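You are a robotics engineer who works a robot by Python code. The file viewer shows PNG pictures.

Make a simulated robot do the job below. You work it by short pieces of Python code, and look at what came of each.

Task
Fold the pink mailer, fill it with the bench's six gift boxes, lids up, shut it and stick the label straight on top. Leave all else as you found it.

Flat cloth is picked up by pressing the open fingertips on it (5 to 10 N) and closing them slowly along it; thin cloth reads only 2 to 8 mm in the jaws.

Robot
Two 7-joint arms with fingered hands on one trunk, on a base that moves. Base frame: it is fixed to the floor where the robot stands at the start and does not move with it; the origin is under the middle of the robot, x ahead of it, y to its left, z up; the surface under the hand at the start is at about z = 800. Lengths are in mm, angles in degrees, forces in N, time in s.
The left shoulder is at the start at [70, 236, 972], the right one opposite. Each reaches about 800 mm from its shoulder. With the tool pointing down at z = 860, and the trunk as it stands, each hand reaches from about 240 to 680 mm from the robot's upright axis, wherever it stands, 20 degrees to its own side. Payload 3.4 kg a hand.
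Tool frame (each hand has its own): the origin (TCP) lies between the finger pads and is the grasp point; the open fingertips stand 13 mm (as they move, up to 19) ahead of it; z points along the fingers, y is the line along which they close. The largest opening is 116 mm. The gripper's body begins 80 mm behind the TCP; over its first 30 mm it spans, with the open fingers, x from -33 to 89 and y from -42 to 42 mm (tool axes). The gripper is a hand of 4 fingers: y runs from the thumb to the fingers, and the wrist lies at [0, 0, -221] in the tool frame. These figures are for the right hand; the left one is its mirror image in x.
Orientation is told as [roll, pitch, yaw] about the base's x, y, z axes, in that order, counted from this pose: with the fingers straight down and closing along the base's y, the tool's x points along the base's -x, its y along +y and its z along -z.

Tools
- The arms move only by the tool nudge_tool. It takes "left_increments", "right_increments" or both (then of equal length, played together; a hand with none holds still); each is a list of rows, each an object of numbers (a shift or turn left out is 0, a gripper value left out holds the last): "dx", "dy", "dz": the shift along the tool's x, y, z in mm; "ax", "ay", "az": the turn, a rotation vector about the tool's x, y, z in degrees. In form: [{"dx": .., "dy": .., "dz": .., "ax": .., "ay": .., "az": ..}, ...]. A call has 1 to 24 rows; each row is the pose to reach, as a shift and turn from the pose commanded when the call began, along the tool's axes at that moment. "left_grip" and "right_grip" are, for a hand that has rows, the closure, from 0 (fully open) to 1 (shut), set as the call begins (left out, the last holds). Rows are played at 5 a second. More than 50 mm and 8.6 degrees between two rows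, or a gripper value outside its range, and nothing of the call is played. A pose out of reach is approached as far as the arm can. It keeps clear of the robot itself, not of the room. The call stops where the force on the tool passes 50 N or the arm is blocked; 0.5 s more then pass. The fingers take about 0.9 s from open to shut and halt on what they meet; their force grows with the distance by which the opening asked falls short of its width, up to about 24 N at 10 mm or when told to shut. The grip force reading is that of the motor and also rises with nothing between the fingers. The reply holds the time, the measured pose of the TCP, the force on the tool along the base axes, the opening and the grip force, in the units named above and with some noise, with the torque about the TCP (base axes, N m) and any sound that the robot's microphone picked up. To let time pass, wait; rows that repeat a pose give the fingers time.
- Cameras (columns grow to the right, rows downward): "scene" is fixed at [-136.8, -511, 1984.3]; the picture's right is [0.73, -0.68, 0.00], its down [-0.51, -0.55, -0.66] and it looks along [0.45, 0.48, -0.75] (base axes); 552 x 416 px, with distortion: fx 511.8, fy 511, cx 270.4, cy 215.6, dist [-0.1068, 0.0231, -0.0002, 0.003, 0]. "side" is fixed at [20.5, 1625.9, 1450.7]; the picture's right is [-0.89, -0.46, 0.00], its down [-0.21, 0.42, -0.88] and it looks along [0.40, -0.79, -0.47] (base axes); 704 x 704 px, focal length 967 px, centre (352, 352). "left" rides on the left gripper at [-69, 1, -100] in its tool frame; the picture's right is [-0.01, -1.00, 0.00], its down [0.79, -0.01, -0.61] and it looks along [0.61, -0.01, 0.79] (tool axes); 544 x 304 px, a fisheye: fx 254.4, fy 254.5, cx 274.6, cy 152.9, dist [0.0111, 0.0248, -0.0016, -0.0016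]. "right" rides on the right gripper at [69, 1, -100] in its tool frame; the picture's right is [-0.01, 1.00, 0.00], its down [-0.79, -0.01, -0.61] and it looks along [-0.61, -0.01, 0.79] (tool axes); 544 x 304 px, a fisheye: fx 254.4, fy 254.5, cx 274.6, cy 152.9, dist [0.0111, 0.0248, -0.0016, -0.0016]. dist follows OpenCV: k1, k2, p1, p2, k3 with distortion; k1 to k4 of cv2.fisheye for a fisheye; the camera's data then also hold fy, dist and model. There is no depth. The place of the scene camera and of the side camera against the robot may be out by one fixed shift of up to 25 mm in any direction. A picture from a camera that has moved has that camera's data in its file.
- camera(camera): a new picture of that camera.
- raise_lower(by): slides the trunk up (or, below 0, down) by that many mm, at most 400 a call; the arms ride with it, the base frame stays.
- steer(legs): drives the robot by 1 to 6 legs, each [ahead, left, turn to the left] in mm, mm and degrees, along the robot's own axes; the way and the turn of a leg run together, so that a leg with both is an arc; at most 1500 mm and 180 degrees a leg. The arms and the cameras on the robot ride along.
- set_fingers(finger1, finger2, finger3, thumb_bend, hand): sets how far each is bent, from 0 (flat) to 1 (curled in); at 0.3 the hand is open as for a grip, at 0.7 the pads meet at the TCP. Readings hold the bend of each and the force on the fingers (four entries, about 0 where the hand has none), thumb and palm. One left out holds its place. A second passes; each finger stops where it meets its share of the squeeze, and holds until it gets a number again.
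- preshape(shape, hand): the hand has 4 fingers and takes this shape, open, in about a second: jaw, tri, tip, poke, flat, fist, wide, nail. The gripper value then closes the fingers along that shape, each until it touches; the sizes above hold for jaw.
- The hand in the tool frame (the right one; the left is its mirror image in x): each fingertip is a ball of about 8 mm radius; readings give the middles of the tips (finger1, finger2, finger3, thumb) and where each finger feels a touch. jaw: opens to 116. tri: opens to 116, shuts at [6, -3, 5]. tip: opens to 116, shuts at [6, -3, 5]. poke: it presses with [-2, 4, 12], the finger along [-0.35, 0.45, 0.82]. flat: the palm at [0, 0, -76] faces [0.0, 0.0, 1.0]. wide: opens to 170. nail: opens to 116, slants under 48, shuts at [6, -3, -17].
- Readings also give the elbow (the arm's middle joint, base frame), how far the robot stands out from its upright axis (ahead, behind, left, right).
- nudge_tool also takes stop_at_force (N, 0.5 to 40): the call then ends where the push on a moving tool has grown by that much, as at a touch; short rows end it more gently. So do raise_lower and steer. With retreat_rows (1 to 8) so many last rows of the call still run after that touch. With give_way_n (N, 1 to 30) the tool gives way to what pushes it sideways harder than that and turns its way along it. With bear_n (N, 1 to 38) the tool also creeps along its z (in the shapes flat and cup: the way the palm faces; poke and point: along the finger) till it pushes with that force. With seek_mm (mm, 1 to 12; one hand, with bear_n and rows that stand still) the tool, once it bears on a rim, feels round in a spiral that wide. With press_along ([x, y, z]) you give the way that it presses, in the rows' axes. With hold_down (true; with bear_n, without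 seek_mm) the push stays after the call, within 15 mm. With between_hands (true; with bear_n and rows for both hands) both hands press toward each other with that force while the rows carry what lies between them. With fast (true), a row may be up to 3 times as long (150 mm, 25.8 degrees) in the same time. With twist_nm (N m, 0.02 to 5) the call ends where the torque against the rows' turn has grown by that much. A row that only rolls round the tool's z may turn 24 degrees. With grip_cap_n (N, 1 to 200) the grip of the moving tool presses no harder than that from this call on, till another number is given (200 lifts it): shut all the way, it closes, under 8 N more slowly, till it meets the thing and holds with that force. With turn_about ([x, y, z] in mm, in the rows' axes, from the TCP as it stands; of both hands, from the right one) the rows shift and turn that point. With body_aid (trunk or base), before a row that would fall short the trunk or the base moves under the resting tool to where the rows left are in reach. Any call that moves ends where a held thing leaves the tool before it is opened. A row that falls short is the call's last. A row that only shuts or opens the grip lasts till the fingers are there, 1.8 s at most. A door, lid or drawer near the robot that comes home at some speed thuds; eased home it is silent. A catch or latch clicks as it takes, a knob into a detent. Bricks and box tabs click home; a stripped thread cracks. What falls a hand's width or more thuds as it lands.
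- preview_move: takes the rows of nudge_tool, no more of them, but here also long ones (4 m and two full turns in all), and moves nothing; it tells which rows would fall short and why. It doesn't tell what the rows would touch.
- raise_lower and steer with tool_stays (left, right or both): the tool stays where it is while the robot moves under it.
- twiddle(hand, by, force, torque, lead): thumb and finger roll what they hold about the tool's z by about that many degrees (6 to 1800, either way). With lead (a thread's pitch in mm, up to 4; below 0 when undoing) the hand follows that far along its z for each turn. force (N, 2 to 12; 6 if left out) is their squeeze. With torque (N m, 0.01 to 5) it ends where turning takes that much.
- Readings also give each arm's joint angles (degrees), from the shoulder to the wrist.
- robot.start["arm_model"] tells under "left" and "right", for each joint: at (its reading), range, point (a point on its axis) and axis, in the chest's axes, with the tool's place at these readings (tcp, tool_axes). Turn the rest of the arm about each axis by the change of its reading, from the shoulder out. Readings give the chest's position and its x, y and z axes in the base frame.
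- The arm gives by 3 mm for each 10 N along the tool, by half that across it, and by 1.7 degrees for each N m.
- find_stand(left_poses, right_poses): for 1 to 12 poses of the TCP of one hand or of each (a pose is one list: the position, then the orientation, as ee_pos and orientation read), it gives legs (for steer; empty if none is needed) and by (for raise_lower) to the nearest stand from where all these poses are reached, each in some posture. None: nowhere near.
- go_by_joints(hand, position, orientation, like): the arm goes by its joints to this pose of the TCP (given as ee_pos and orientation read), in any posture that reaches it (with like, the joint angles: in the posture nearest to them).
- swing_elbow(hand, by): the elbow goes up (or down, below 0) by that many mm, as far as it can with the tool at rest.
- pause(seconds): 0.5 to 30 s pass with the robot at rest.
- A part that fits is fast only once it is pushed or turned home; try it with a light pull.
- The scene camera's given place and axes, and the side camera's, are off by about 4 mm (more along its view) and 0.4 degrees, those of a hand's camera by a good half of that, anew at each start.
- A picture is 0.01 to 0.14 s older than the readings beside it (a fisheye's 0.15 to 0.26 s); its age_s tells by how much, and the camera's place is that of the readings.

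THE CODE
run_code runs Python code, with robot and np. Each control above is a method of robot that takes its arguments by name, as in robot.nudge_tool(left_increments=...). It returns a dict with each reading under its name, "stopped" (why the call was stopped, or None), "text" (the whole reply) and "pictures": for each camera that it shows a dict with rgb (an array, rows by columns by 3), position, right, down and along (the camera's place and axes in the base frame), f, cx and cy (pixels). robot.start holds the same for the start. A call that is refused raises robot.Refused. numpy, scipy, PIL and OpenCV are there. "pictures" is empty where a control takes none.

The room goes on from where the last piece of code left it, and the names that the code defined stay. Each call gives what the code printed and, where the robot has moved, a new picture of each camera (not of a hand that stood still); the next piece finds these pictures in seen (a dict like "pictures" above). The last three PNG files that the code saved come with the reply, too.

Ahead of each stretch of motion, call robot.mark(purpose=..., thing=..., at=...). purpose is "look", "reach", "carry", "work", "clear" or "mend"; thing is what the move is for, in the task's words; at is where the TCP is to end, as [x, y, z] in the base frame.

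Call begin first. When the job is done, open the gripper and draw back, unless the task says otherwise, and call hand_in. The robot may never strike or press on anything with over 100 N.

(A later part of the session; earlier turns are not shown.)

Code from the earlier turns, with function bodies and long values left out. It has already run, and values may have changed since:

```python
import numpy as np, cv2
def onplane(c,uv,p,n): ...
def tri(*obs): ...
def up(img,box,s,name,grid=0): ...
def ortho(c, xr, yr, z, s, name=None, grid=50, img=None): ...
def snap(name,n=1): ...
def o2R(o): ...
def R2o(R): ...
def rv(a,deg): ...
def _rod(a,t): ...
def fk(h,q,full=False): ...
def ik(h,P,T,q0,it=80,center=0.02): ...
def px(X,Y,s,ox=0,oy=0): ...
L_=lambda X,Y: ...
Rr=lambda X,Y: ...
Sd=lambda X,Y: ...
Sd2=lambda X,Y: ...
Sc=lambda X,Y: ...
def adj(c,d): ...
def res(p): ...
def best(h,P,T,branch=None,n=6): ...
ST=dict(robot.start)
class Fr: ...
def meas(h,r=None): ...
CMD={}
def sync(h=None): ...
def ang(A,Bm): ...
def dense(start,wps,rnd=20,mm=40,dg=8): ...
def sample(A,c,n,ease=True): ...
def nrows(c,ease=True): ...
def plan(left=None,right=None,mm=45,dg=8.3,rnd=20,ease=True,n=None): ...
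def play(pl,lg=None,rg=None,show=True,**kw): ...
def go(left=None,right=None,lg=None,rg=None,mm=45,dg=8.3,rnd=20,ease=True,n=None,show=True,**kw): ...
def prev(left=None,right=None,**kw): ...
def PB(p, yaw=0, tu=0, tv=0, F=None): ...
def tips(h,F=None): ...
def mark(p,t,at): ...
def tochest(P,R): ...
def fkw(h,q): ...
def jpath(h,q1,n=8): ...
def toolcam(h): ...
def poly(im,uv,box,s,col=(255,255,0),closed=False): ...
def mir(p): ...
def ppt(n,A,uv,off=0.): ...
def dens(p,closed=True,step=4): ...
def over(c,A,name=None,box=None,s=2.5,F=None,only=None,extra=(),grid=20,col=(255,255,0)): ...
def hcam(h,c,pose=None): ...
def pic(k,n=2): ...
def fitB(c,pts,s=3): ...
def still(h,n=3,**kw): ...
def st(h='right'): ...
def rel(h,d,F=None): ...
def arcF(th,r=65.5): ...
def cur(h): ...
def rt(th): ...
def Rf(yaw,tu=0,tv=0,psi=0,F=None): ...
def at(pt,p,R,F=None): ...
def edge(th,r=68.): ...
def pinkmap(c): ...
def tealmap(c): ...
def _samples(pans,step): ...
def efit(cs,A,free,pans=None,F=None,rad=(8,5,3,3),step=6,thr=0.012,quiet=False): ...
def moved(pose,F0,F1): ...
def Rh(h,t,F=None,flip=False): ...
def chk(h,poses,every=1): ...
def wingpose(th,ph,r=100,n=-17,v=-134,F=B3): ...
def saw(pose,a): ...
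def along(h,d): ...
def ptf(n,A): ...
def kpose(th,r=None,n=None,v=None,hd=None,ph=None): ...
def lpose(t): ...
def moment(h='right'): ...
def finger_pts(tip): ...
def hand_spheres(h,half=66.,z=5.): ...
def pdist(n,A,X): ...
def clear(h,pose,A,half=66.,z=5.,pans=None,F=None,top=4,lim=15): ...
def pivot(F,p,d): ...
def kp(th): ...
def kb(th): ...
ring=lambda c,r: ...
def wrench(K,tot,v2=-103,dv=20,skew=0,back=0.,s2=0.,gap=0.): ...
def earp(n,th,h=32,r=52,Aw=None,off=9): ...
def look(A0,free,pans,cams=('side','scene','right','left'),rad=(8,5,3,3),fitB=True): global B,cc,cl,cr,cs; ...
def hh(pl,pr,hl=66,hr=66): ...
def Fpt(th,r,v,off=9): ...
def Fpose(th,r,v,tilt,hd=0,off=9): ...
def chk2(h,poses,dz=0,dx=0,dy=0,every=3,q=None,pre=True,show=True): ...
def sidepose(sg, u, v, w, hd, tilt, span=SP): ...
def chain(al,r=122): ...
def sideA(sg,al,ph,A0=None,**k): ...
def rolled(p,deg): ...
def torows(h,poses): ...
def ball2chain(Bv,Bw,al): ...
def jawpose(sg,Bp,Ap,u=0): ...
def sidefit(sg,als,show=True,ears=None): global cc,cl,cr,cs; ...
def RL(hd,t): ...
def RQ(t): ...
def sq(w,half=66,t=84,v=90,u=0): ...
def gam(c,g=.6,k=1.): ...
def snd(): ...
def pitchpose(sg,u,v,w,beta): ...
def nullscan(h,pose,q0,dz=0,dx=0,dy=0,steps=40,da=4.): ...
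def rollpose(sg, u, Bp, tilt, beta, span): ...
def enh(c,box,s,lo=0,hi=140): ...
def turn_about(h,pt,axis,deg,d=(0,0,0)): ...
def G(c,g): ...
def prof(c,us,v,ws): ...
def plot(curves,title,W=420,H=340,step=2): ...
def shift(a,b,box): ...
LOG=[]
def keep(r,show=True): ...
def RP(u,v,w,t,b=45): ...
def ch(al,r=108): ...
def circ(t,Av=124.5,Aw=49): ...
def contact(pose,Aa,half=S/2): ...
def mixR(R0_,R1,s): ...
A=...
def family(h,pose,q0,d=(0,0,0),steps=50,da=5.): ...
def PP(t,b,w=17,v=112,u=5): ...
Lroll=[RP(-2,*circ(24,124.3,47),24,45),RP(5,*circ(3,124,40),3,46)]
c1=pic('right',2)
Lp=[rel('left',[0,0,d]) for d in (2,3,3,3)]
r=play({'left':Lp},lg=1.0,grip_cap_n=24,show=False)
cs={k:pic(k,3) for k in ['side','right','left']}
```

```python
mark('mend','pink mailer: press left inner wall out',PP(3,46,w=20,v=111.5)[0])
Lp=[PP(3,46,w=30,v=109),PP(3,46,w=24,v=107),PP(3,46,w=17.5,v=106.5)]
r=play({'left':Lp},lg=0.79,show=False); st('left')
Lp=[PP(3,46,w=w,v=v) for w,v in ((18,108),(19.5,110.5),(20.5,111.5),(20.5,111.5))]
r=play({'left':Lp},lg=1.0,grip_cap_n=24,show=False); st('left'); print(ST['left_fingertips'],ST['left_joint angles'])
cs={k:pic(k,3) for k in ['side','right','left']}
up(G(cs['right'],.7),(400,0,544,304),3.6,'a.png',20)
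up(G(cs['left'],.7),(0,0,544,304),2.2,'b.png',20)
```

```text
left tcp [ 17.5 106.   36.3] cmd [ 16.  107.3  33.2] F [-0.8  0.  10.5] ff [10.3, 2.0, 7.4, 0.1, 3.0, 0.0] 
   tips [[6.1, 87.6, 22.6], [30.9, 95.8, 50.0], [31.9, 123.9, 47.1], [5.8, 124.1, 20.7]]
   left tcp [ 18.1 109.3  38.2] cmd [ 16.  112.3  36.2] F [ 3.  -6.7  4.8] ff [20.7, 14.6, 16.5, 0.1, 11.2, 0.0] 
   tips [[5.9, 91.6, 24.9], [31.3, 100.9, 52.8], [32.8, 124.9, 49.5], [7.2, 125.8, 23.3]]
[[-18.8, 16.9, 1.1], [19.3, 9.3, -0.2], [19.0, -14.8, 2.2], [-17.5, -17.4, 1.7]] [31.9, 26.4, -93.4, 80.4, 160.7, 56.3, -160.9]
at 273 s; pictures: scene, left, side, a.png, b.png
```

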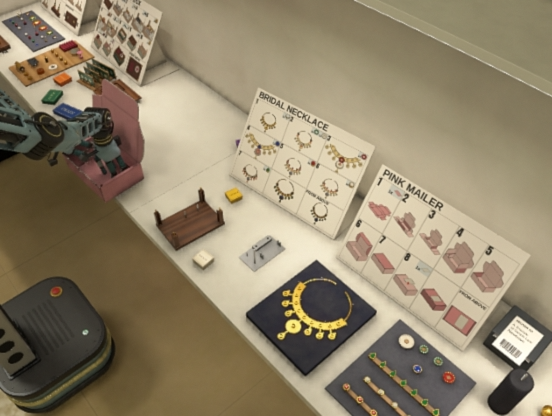

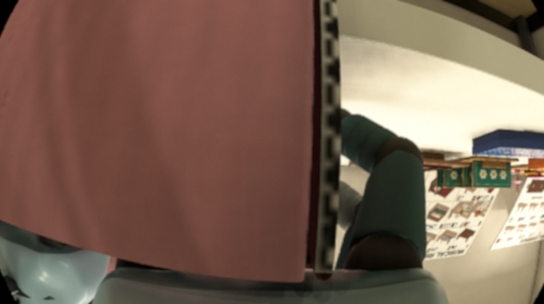

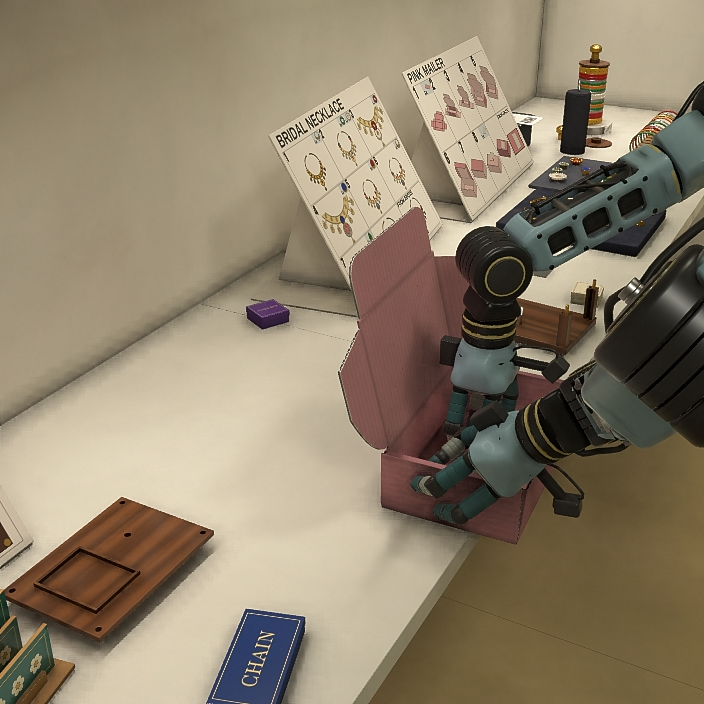

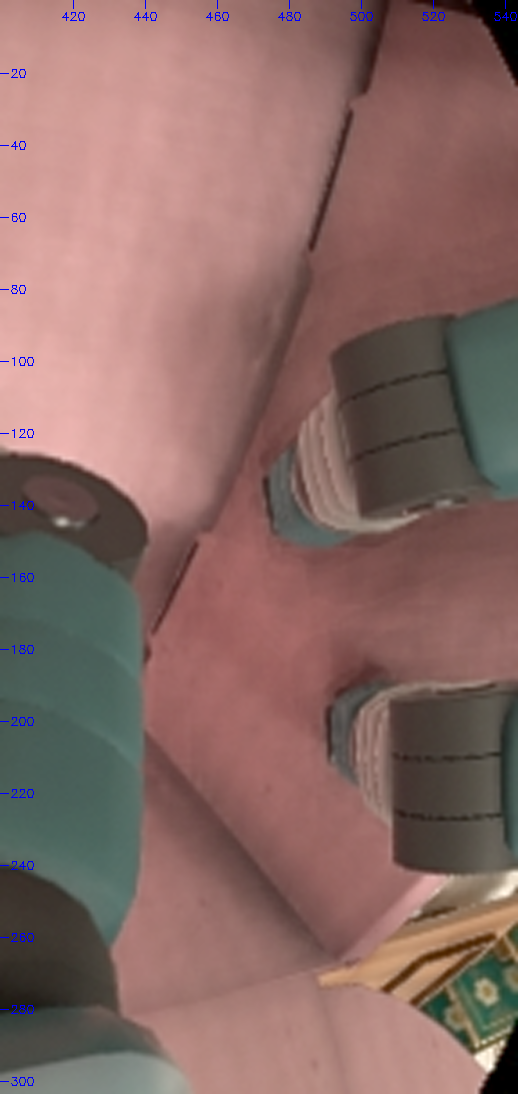

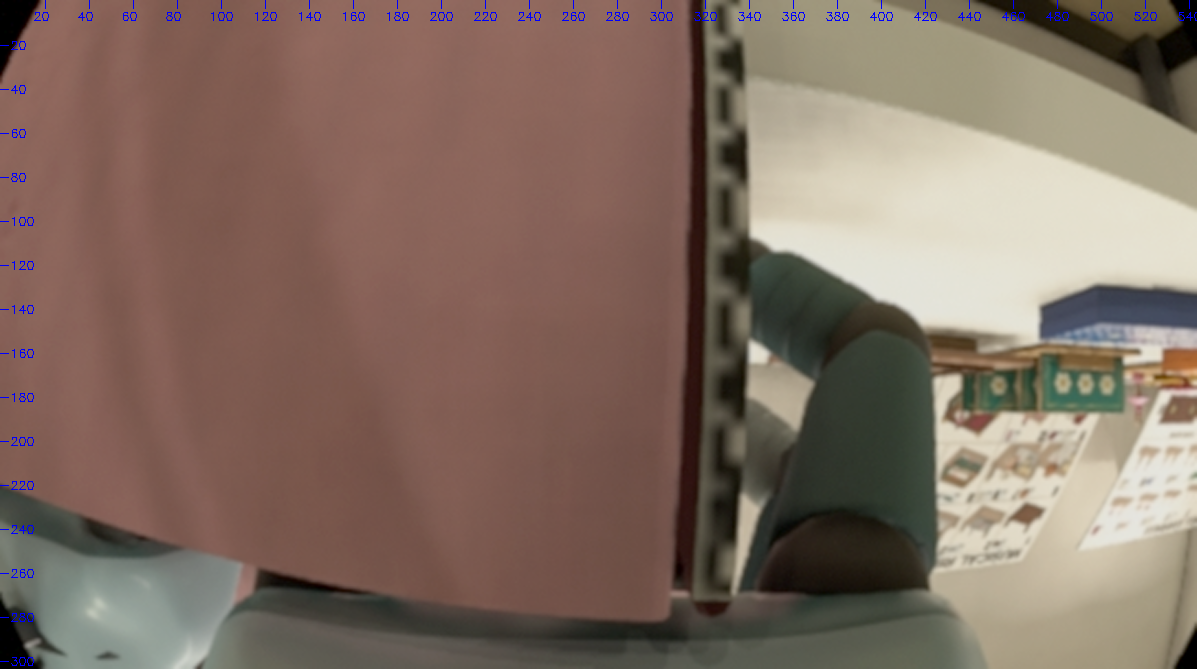

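```python
cs={k:pic(k,4) for k in ['side','right','left','scene']}
A1=sideA(1,90,162,A,sL=104,iL=58,efL=90,ekL=90)
B1,A2=efit([cs['side'],cs['scene']],A1,['x','y','yaw','K','lid','oL'],pans=['F','K','lid','T','oL','oR'],rad=(3,2,2))
over(cs['right'],A2,'a.png',(400,0,544,304),3.6,F=B1,only=['iL','base','sL'])
over(cs['left'],A2,'b.png',(150,100,450,304),4,F=B1,only=['iL','F','oL','sL'])
print(tips('left',B1))
```

```text
fit {'x': 305.5, 'y': 743.3, 'yaw': 2.3, 'K': 85.5, 'lid': -7.8, 'oL': 90.2} n [129, 190] med 0.28
[[  5.5  91.   24.9]
 [ 30.9 100.2  52.8]
 [ 32.5 124.2  49.5]
 [  6.9 125.3  23.3]]
at 273 s; pictures: a.png, b.png
```

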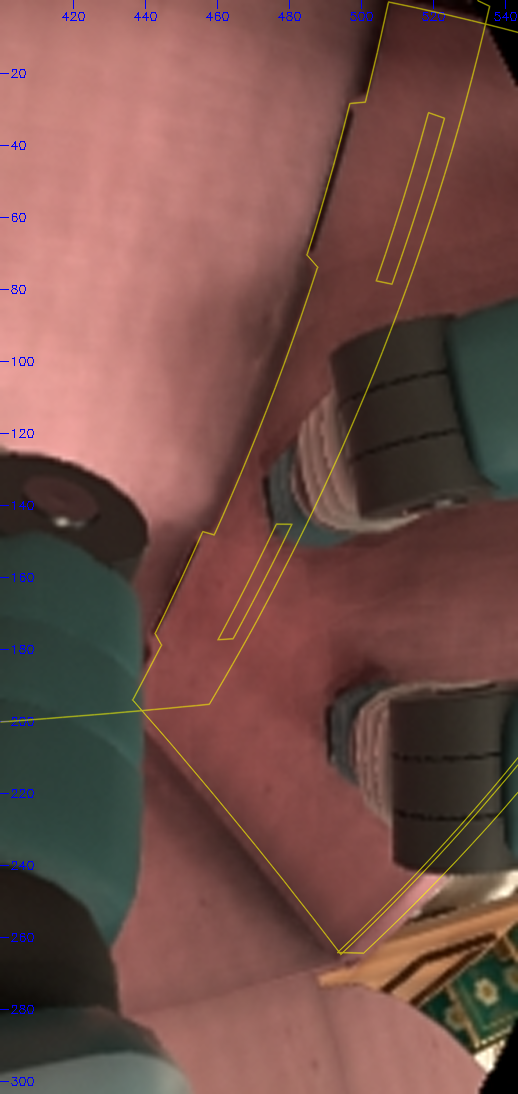

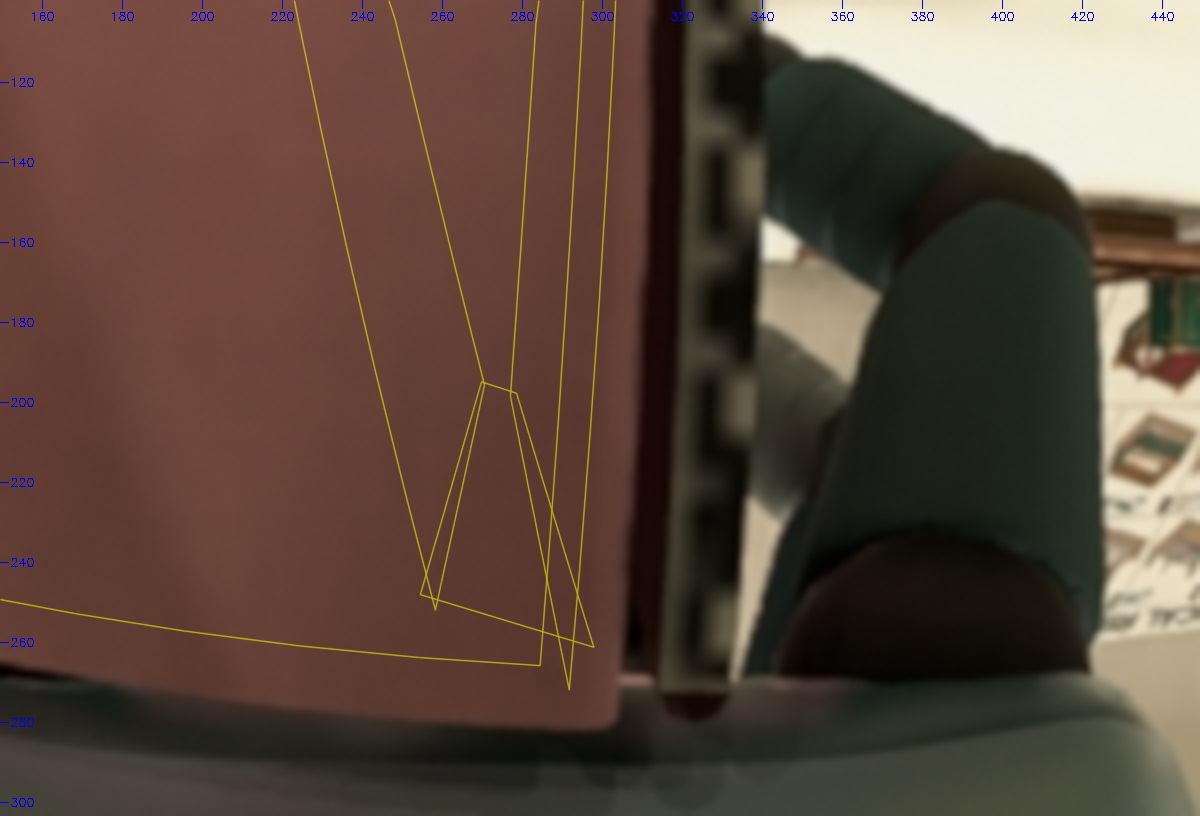

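```python
mark('mend','pink mailer: press left inner wall out',PP(3,46,w=25,v=134)[0])
Lp=[PP(3,46,w=w,v=v) for w,v in ((19,110),(17.5,110),(18.5,114),(20.5,119.5),(22.5,125),(24,130),(24.5,133.5))]
r=play({'left':Lp},lg=0.66,show=False); st('left'); st('right'); print(ST['left_fingertips'],ST['left_joint angles'])
cs={k:pic(k,3) for k in ['side','right','left']}
up(G(cs['right'],.7),(400,0,544,304),3.6,'a.png',20)
up(G(cs['left'],.7),(0,0,544,304),2.2,'b.png',20)
```

```text
left tcp [ 15.4 127.2  41. ] cmd [ 16.  134.3  40.2] F [ -0.7 -14.8  -1.3] ff [7.4, 6.8, 0.0, 0.0, 0.1, 0.1] 
   tips [[4.7, 97.9, 26.0], [30.4, 106.3, 53.8], [30.8, 148.7, 51.4], [4.5, 147.3, 25.1]]
   right tcp [ 16.2 -27.4  16.1] cmd [ 14.  -32.7   7. ] F [-1.6  6.7 25.5] ff [6.2, 6.3, 4.4, 0.0, 9.5, 0.0] 
   tips [[-2.6, 1.2, 12.5], [34.7, 2.0, 11.5], [35.4, -49.8, 12.2], [-1.1, -50.8, 11.8]]
[[-19.3, 28.5, 3.9], [18.8, 21.6, 2.9], [19.0, -20.9, 3.0], [-18.2, -20.9, 2.3]] [32.0, 30.3, -93.6, 83.5, 160.4, 55.4, -161.0]
at 275 s; pictures: scene, right, left, side, a.png, b.png
```

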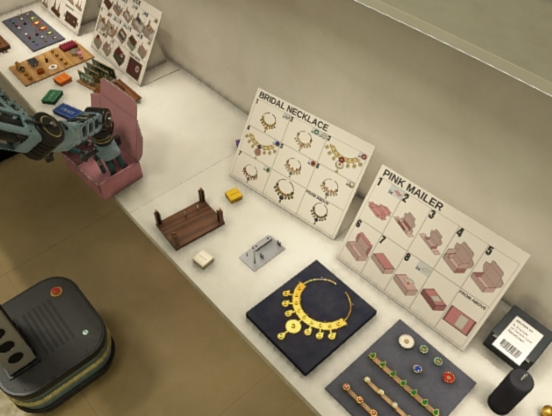

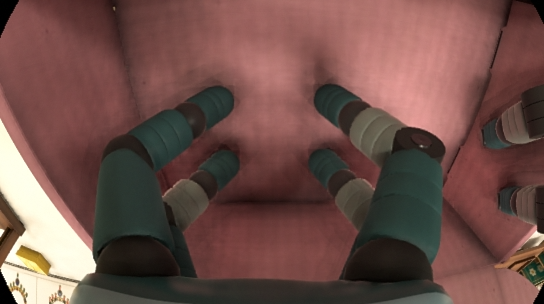

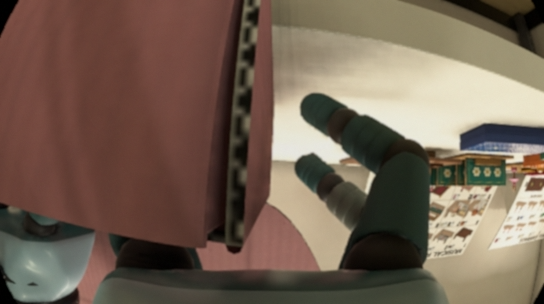

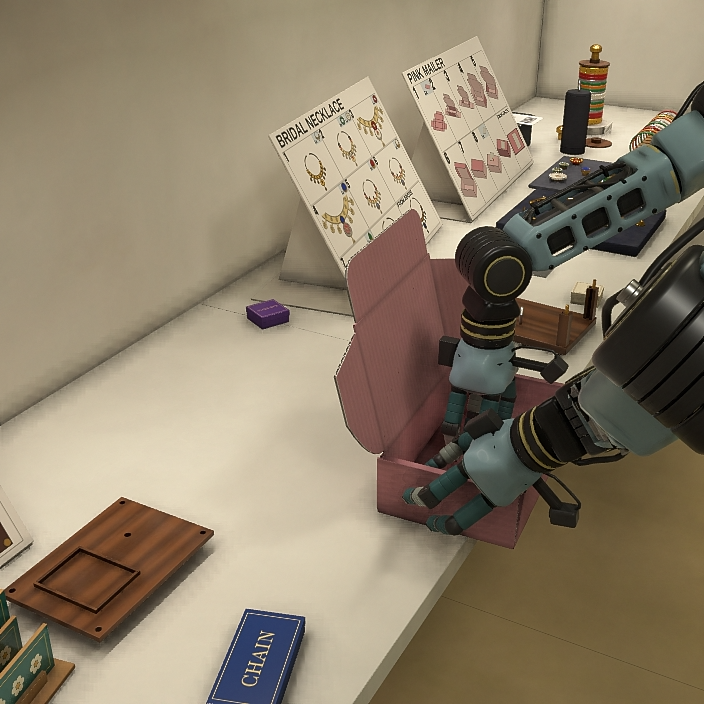

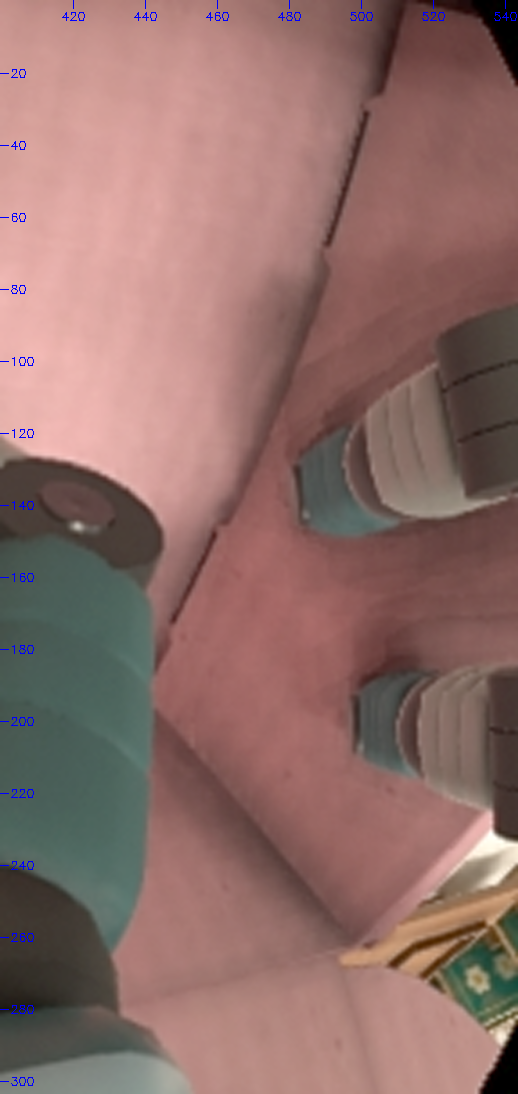

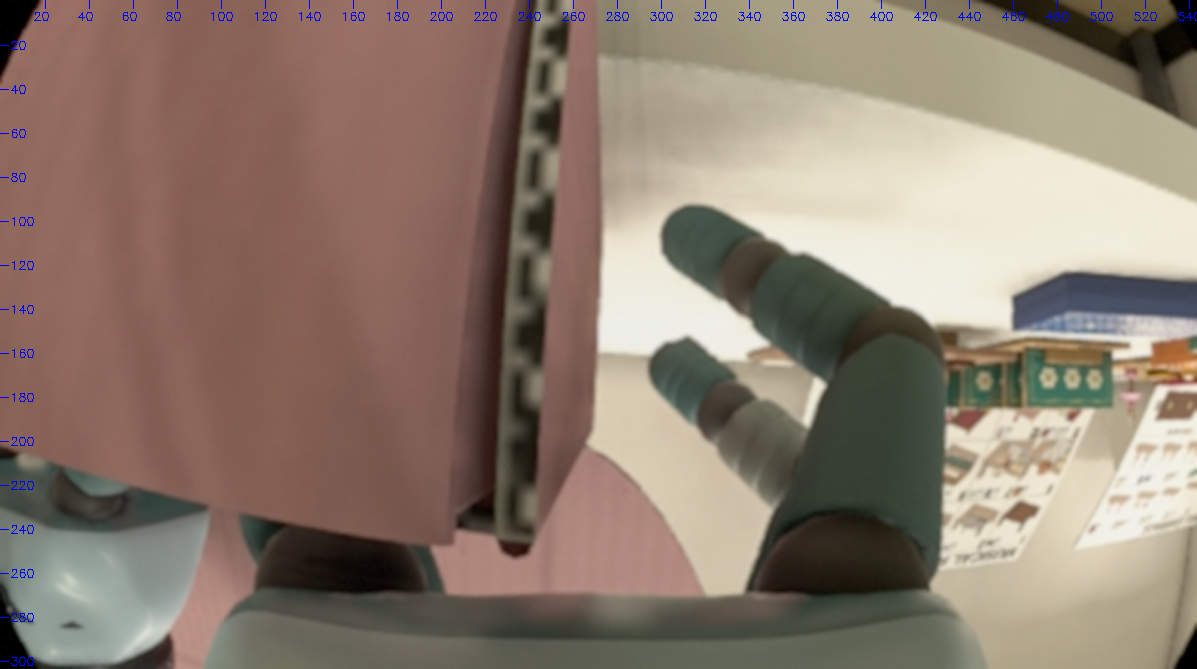

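```python
print(ST['left_bend'])
r=keep(robot.set_fingers(finger2=0.5,hand='left'),False); snd(); st('left'); print(ST['left_fingertips'])
if tips('left')[0,1]<106:
    Lp=[rel('left',d) for d in ([0,0.5,1.5],[0,1.5,3],[0,2.5,4.5],[0,2.5,4.5])]
    r=play({'left':Lp},show=False); st('left')
st('right')
cs={k:pic(k,3) for k in ['side','right','left']}
up(G(cs['right'],.7),(400,0,544,304),3.6,'a.png',20)
up(G(cs['left'],.7),(0,0,544,304),2.2,'b.png',20)
```

```text
[0.56, 0.61, 0.62, 0.57]
   sounds: []
   left tcp [ 16.4 130.9  39.3] cmd [ 16.  134.3  40.2] F [ -0.7 -10.9  -0.6] ff [10.0, 0.1, 0.1, 0.1, 0.1, 0.0] 
   tips [[6.6, 102.4, 24.2], [30.3, 94.7, 53.7], [31.7, 152.4, 49.7], [5.5, 150.9, 23.3]]
[[-18.9, 27.6, 4.5], [18.5, 37.0, 1.6], [19.0, -20.9, 3.0], [-18.2, -20.9, 2.3]]
   left tcp [ 17.8 131.9  44.5] cmd [ 16.  136.8  44.7] F [ -0.4 -10.4  -2. ] ff [9.4, 0.0, 0.1, 0.0, 0.1, 0.1] 
   tips [[7.9, 103.3, 29.4], [31.7, 95.6, 58.9], [33.3, 153.4, 54.8], [6.9, 151.9, 28.6]]
   right tcp [ 15.  -27.   15.7] cmd [ 14.  -32.7   7. ] F [-0.4  6.4 25.9] ff [6.4, 6.6, 3.8, 0.1, 9.1, 0.0] 
   tips [[-4.2, 2.5, 11.4], [34.3, 3.4, 11.4], [34.2, -49.5, 11.7], [-2.3, -50.4, 11.3]]
at 277 s; pictures: scene, left, side, a.png, b.png
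```

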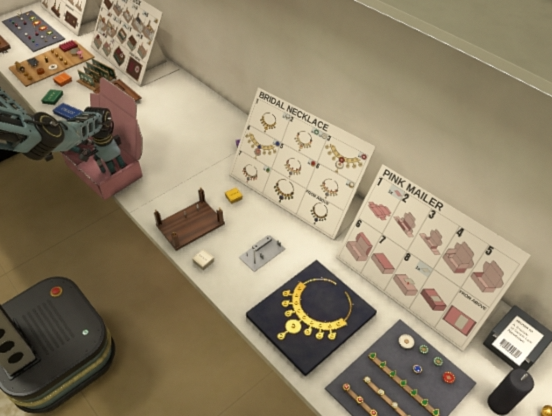

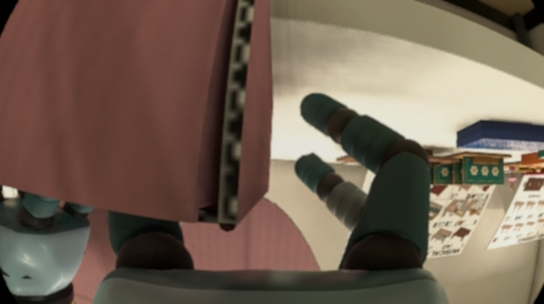

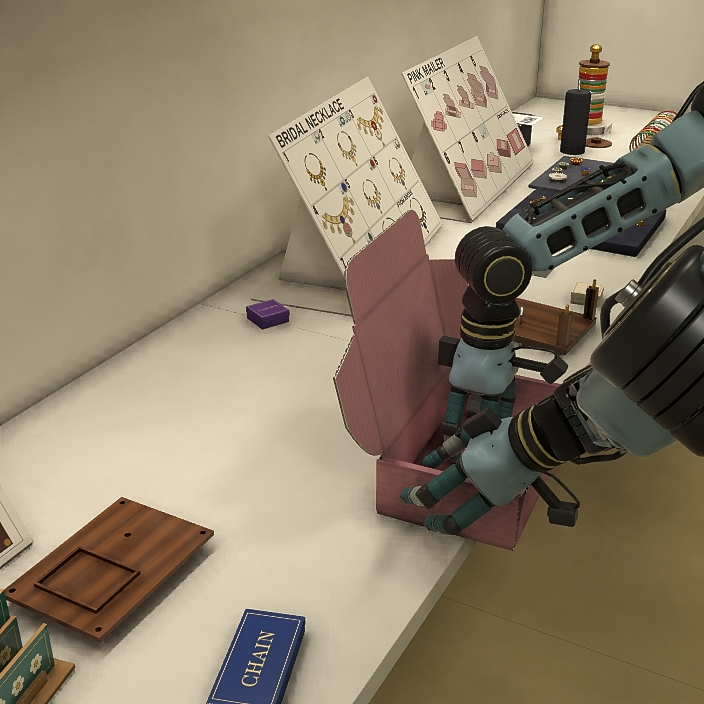

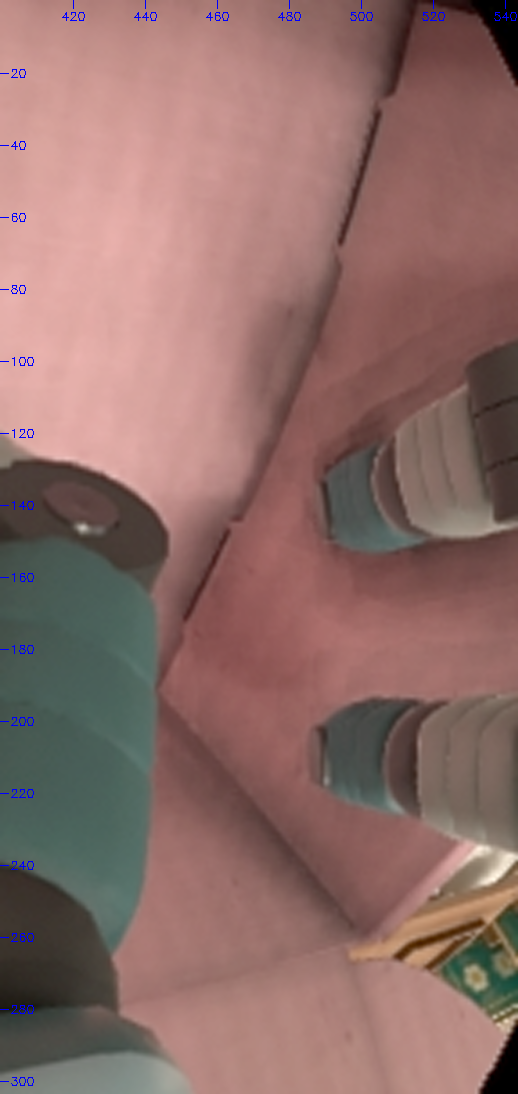

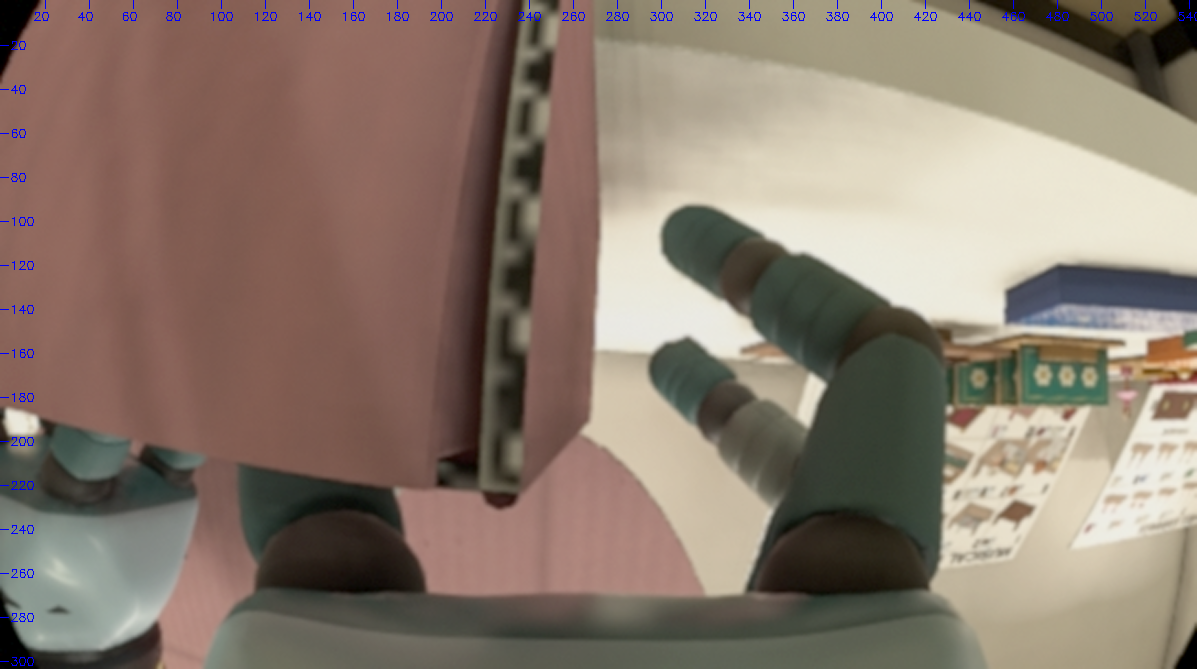

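```python
mark('work','pink mailer: press left inner wall out',rel('left',[0,0,-4])[0])
Lp=[rel('left',d) for d in ([0,-0.5,-5],[0,-1,-9])]
r=play({'left':Lp},show=False); st('left')
Lp=[rel('left',d) for d in ([0,0,1.5],[0,0,3],[0,0,4],[0,0,5],[0,0,5])]
r=play({'left':Lp},lg=1.0,grip_cap_n=200,show=False); st('left'); st('right'); print(ST['left_fingertips'])
cs={k:pic(k,3) for k in ['side','right','left']}
up(G(cs['right'],.7),(400,0,544,304),3.6,'a.png',20)
up(G(cs['left'],.7),(0,0,544,304),2.2,'b.png',20)
```

```text
left tcp [ 17.4 130.3  37.7] cmd [ 16.  135.8  35.7] F [  1.2 -10.6  10. ] ff [11.5, 0.1, 0.1, 0.0, 0.0, 0.0] 
   tips [[6.7, 101.5, 23.4], [31.3, 94.2, 52.4], [32.7, 151.9, 47.9], [6.5, 150.1, 21.6]]
   left tcp [ 18.4 135.5  40.7] cmd [ 16.  135.8  40.7] F [-0.4 -2.5  0.2] ff [1.0, 0.6, 0.1, 0.0, 0.0, 0.0] 
   tips [[7.7, 96.6, 25.9], [35.3, 106.2, 53.2], [34.9, 141.9, 50.6], [8.8, 140.2, 24.3]]
   right tcp [ 15.1 -26.6  15.7] cmd [ 14.  -32.7   7. ] F [-0.2  4.8 25.6] ff [6.4, 6.6, 3.9, 0.0, 8.6, 0.0] 
   tips [[-4.2, 2.9, 11.3], [34.3, 3.8, 11.3], [34.0, -50.6, 11.0], [-3.4, -49.6, 11.9]]
[[-19.5, 38.1, 4.1], [19.6, 29.9, 4.8], [18.8, -5.9, 4.9], [-18.3, -5.5, 4.2]]
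at 280 s; pictures: scene, left, side, a.png, b.png
```

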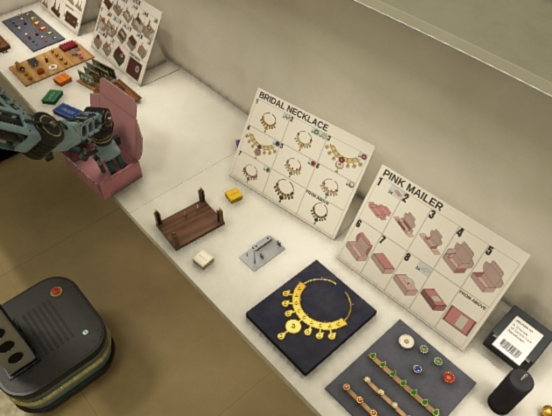

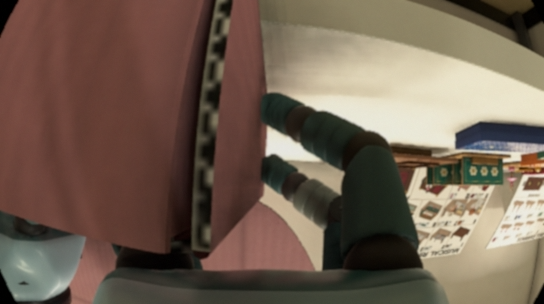

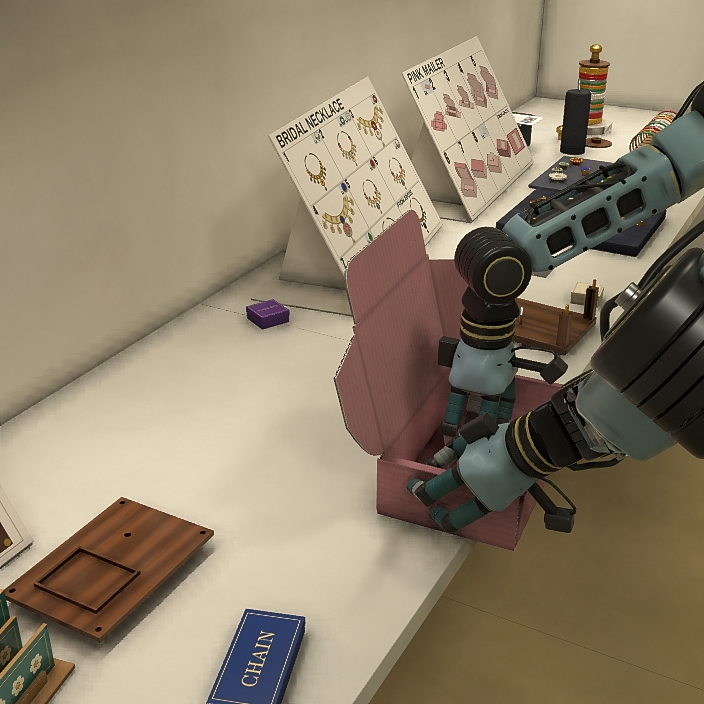

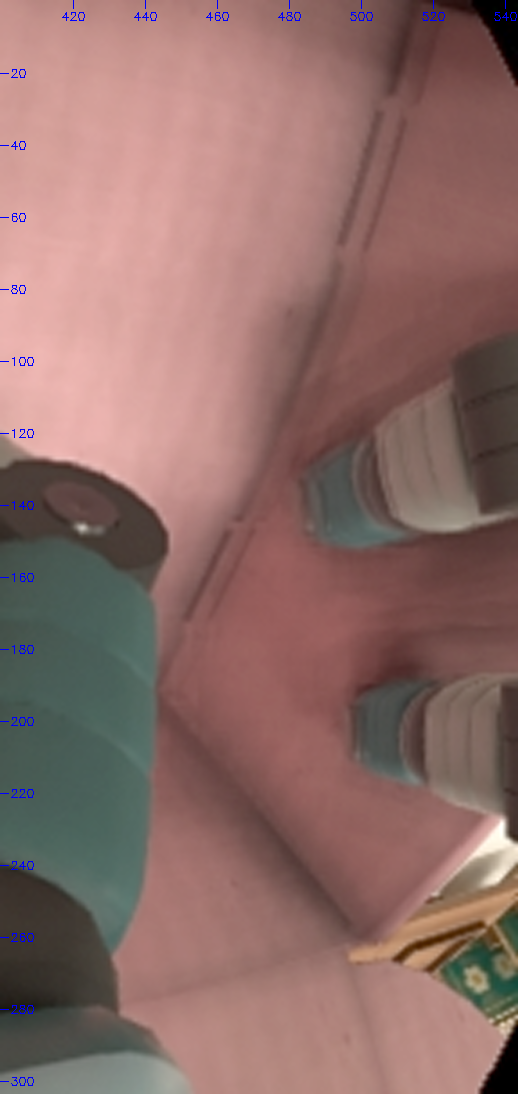

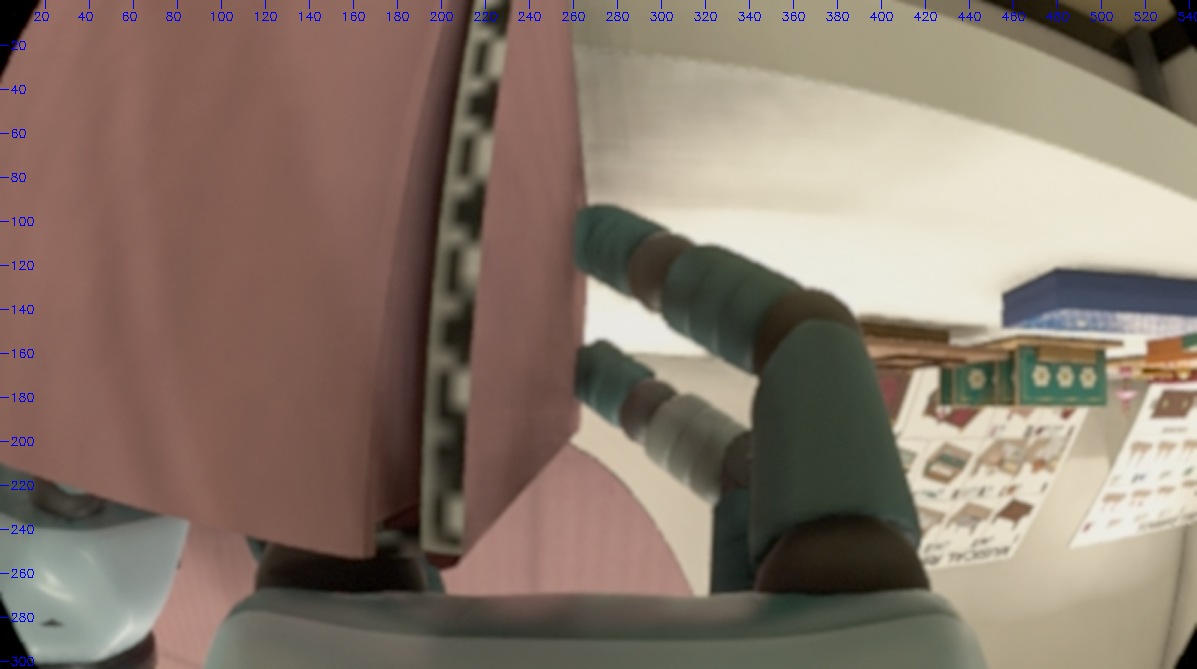

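```python
cs={k:pic(k,2) for k in ['side','right','left']}
up(G(cs['right'],.7),(400,0,544,304),3.6,'a.png',20)
up(G(cs['left'],.7),(0,0,544,304),2.2,'b.png',20)
```

```text
at 280 s; pictures: a.png, b.png
```

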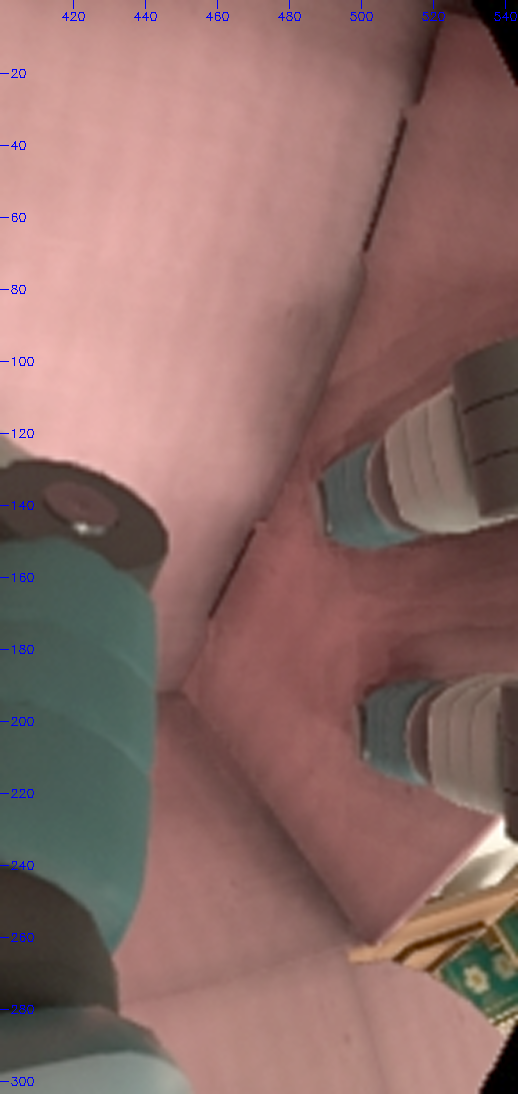

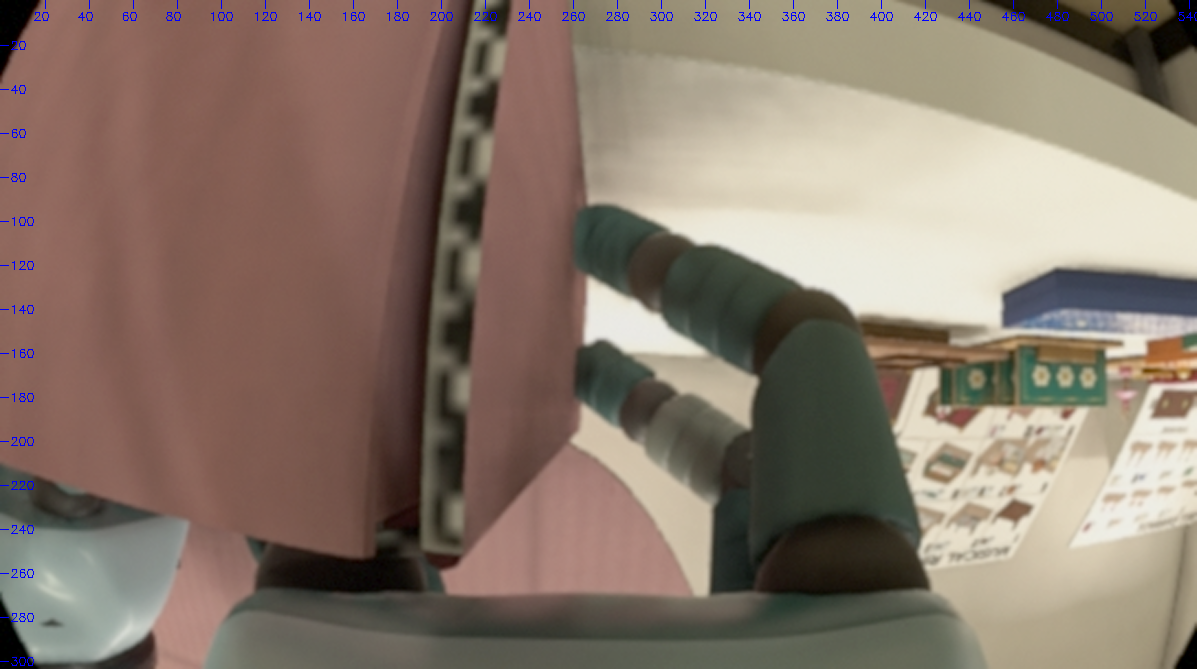

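```python
Lp=[rel('left',d) for d in ([0,-3,0.3],[0,-7,0.6],[0,-11,1],[0,-13,1],[0,-13,1])]
r=play({'left':Lp},show=False); st('left'); st('right'); print(ST['left_fingertips'])
cs={k:pic(k,2) for k in ['side','scene','left','right']}
up(G(cs['right'],.7),(400,0,544,304),3.6,'a.png',20)
up(G(cs['left'],.7),(0,0,544,304),2.2,'b.png',20)
```

```text
left tcp [ 18.1 127.3  38.9] cmd [ 16.  122.8  41.7] F [1.8 7.4 0.2] ff [11.7, 17.2, 18.8, 0.0, 17.1, 0.0] 
   tips [[5.9, 105.7, 24.5], [33.8, 107.4, 52.5], [31.5, 127.0, 52.6], [7.0, 127.3, 25.4]]
   right tcp [ 14.9 -28.8  15.9] cmd [ 14.  -32.7   7. ] F [-1.  -2.1 28.7] ff [5.7, 6.7, 4.2, 0.0, 10.9, 0.1] 
   tips [[-4.1, -1.9, 11.7], [34.2, -2.2, 12.2], [34.0, -55.4, 11.5], [-3.3, -55.8, 11.5]]
[[-19.6, 20.9, 1.9], [20.0, 20.6, 2.7], [19.1, 1.0, 0.3], [-17.4, -0.6, 1.3]]
at 281 s; pictures: scene, right, left, side, a.png, b.png
```

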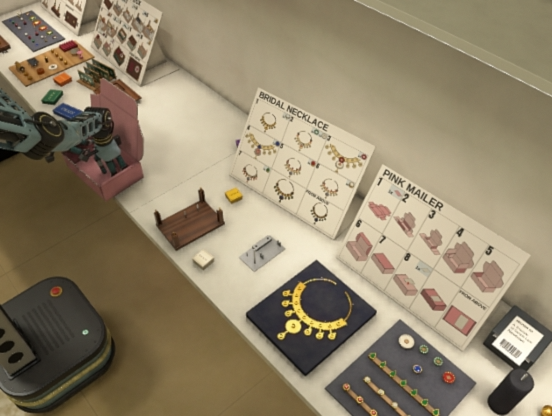

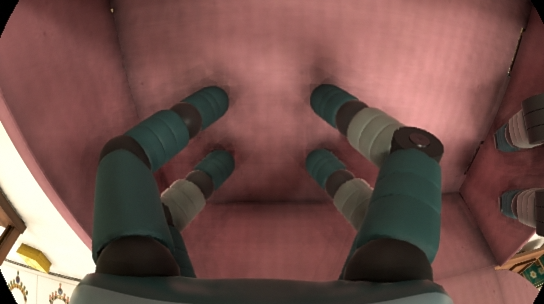

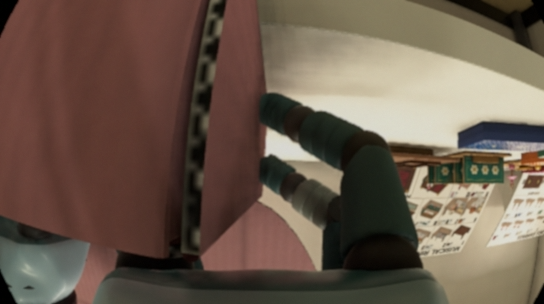

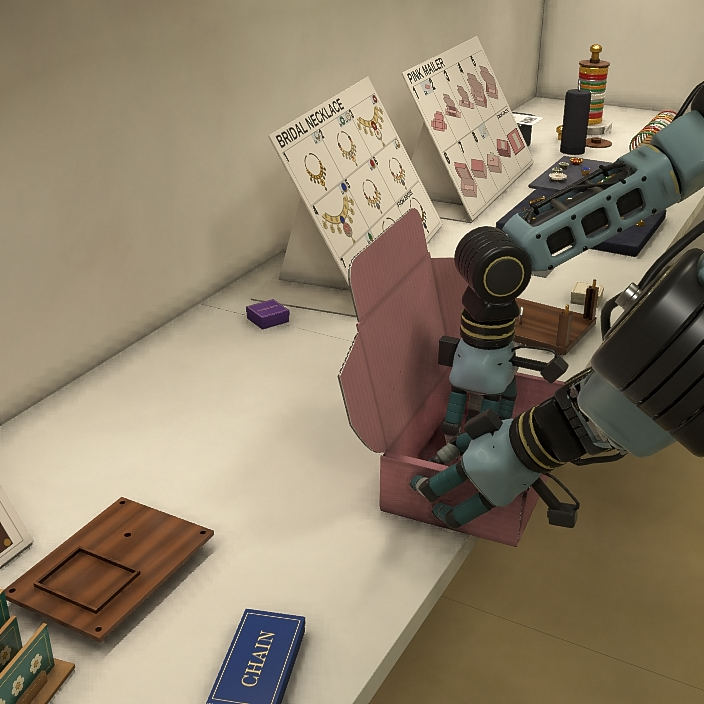

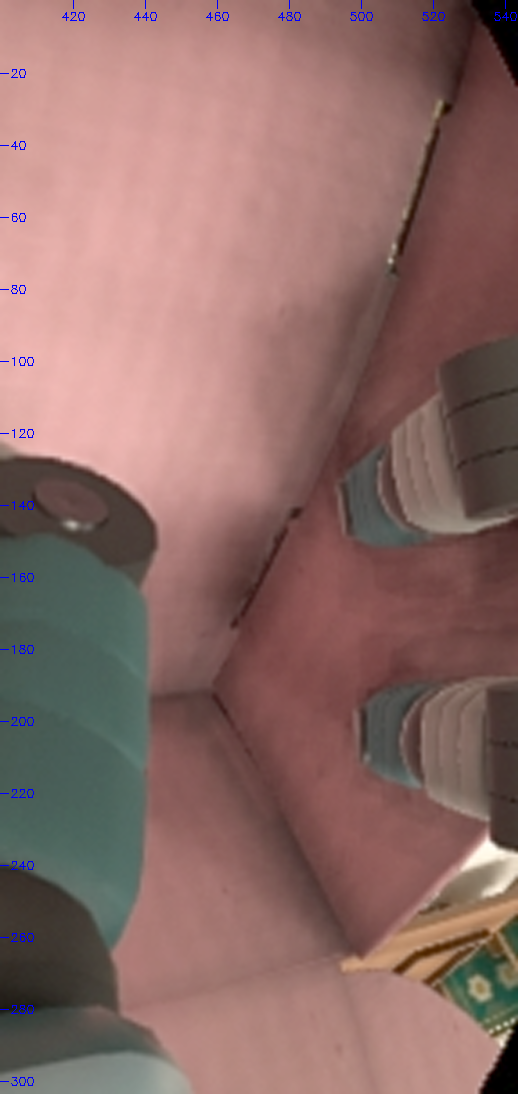

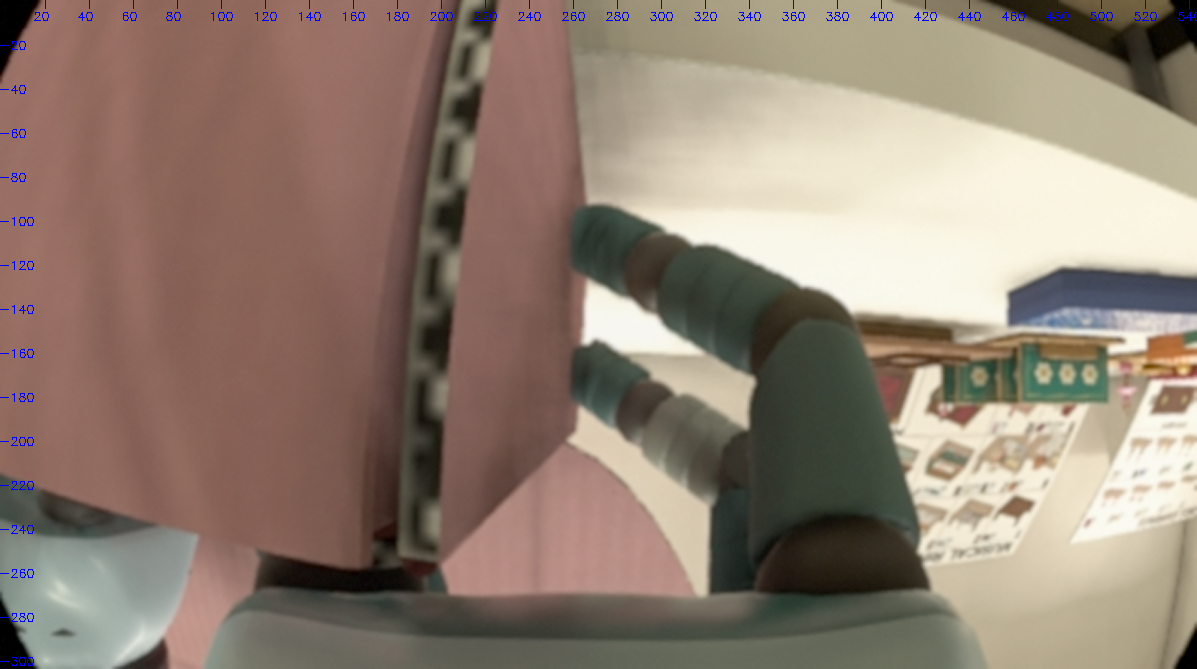

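```python
mark('work','pink mailer: press left inner wall down',rel('left',[3,3,-10])[0])
Lp=[rel('left',d) for d in ([0,2,-2],[0,3,-7],[1,3,-12],[2,3,-16],[3,3,-18.5],[3,3,-18.5])]
r=play({'left':Lp},grip_cap_n=6,show=False); st('left'); st('right'); print(ST['left_fingertips'],ST['left_finger_force'])
cs={k:pic(k,2) for k in ['side','scene','left','right']}
up(G(cs['right'],.7),(400,0,544,304),3.6,'a.png',20)
up(G(cs['left'],.7),(0,0,544,304),2.2,'b.png',20)
```

```text
>> heard: click, click
   left tcp [ 21.  128.   25.8] cmd [ 19.  125.8  23.2] F [-2.6  2.4 10.8] ff [8.7, 0.9, 2.6, 0.1, 0.6, 1.1] 
   tips [[10.3, 103.2, 10.8], [36.4, 106.8, 38.8], [35.1, 129.9, 39.2], [11.5, 130.3, 9.7]]
   right tcp [ 14.8 -28.7  15.9] cmd [ 14.  -32.7   7. ] F [ 2.5 -0.6 24.3] ff [5.1, 4.9, 2.8, 0.0, 11.4, 0.0] 
   tips [[-5.2, -2.9, 12.2], [34.1, -2.1, 12.1], [33.9, -55.3, 11.6], [-3.4, -55.7, 11.6]]
[[-19.3, 23.9, 3.6], [19.1, 22.0, 3.1], [19.5, -1.0, 0.9], [-18.1, -3.2, 4.1]] 6.1
at 283 s; pictures: scene, left, side, a.png, b.png
```

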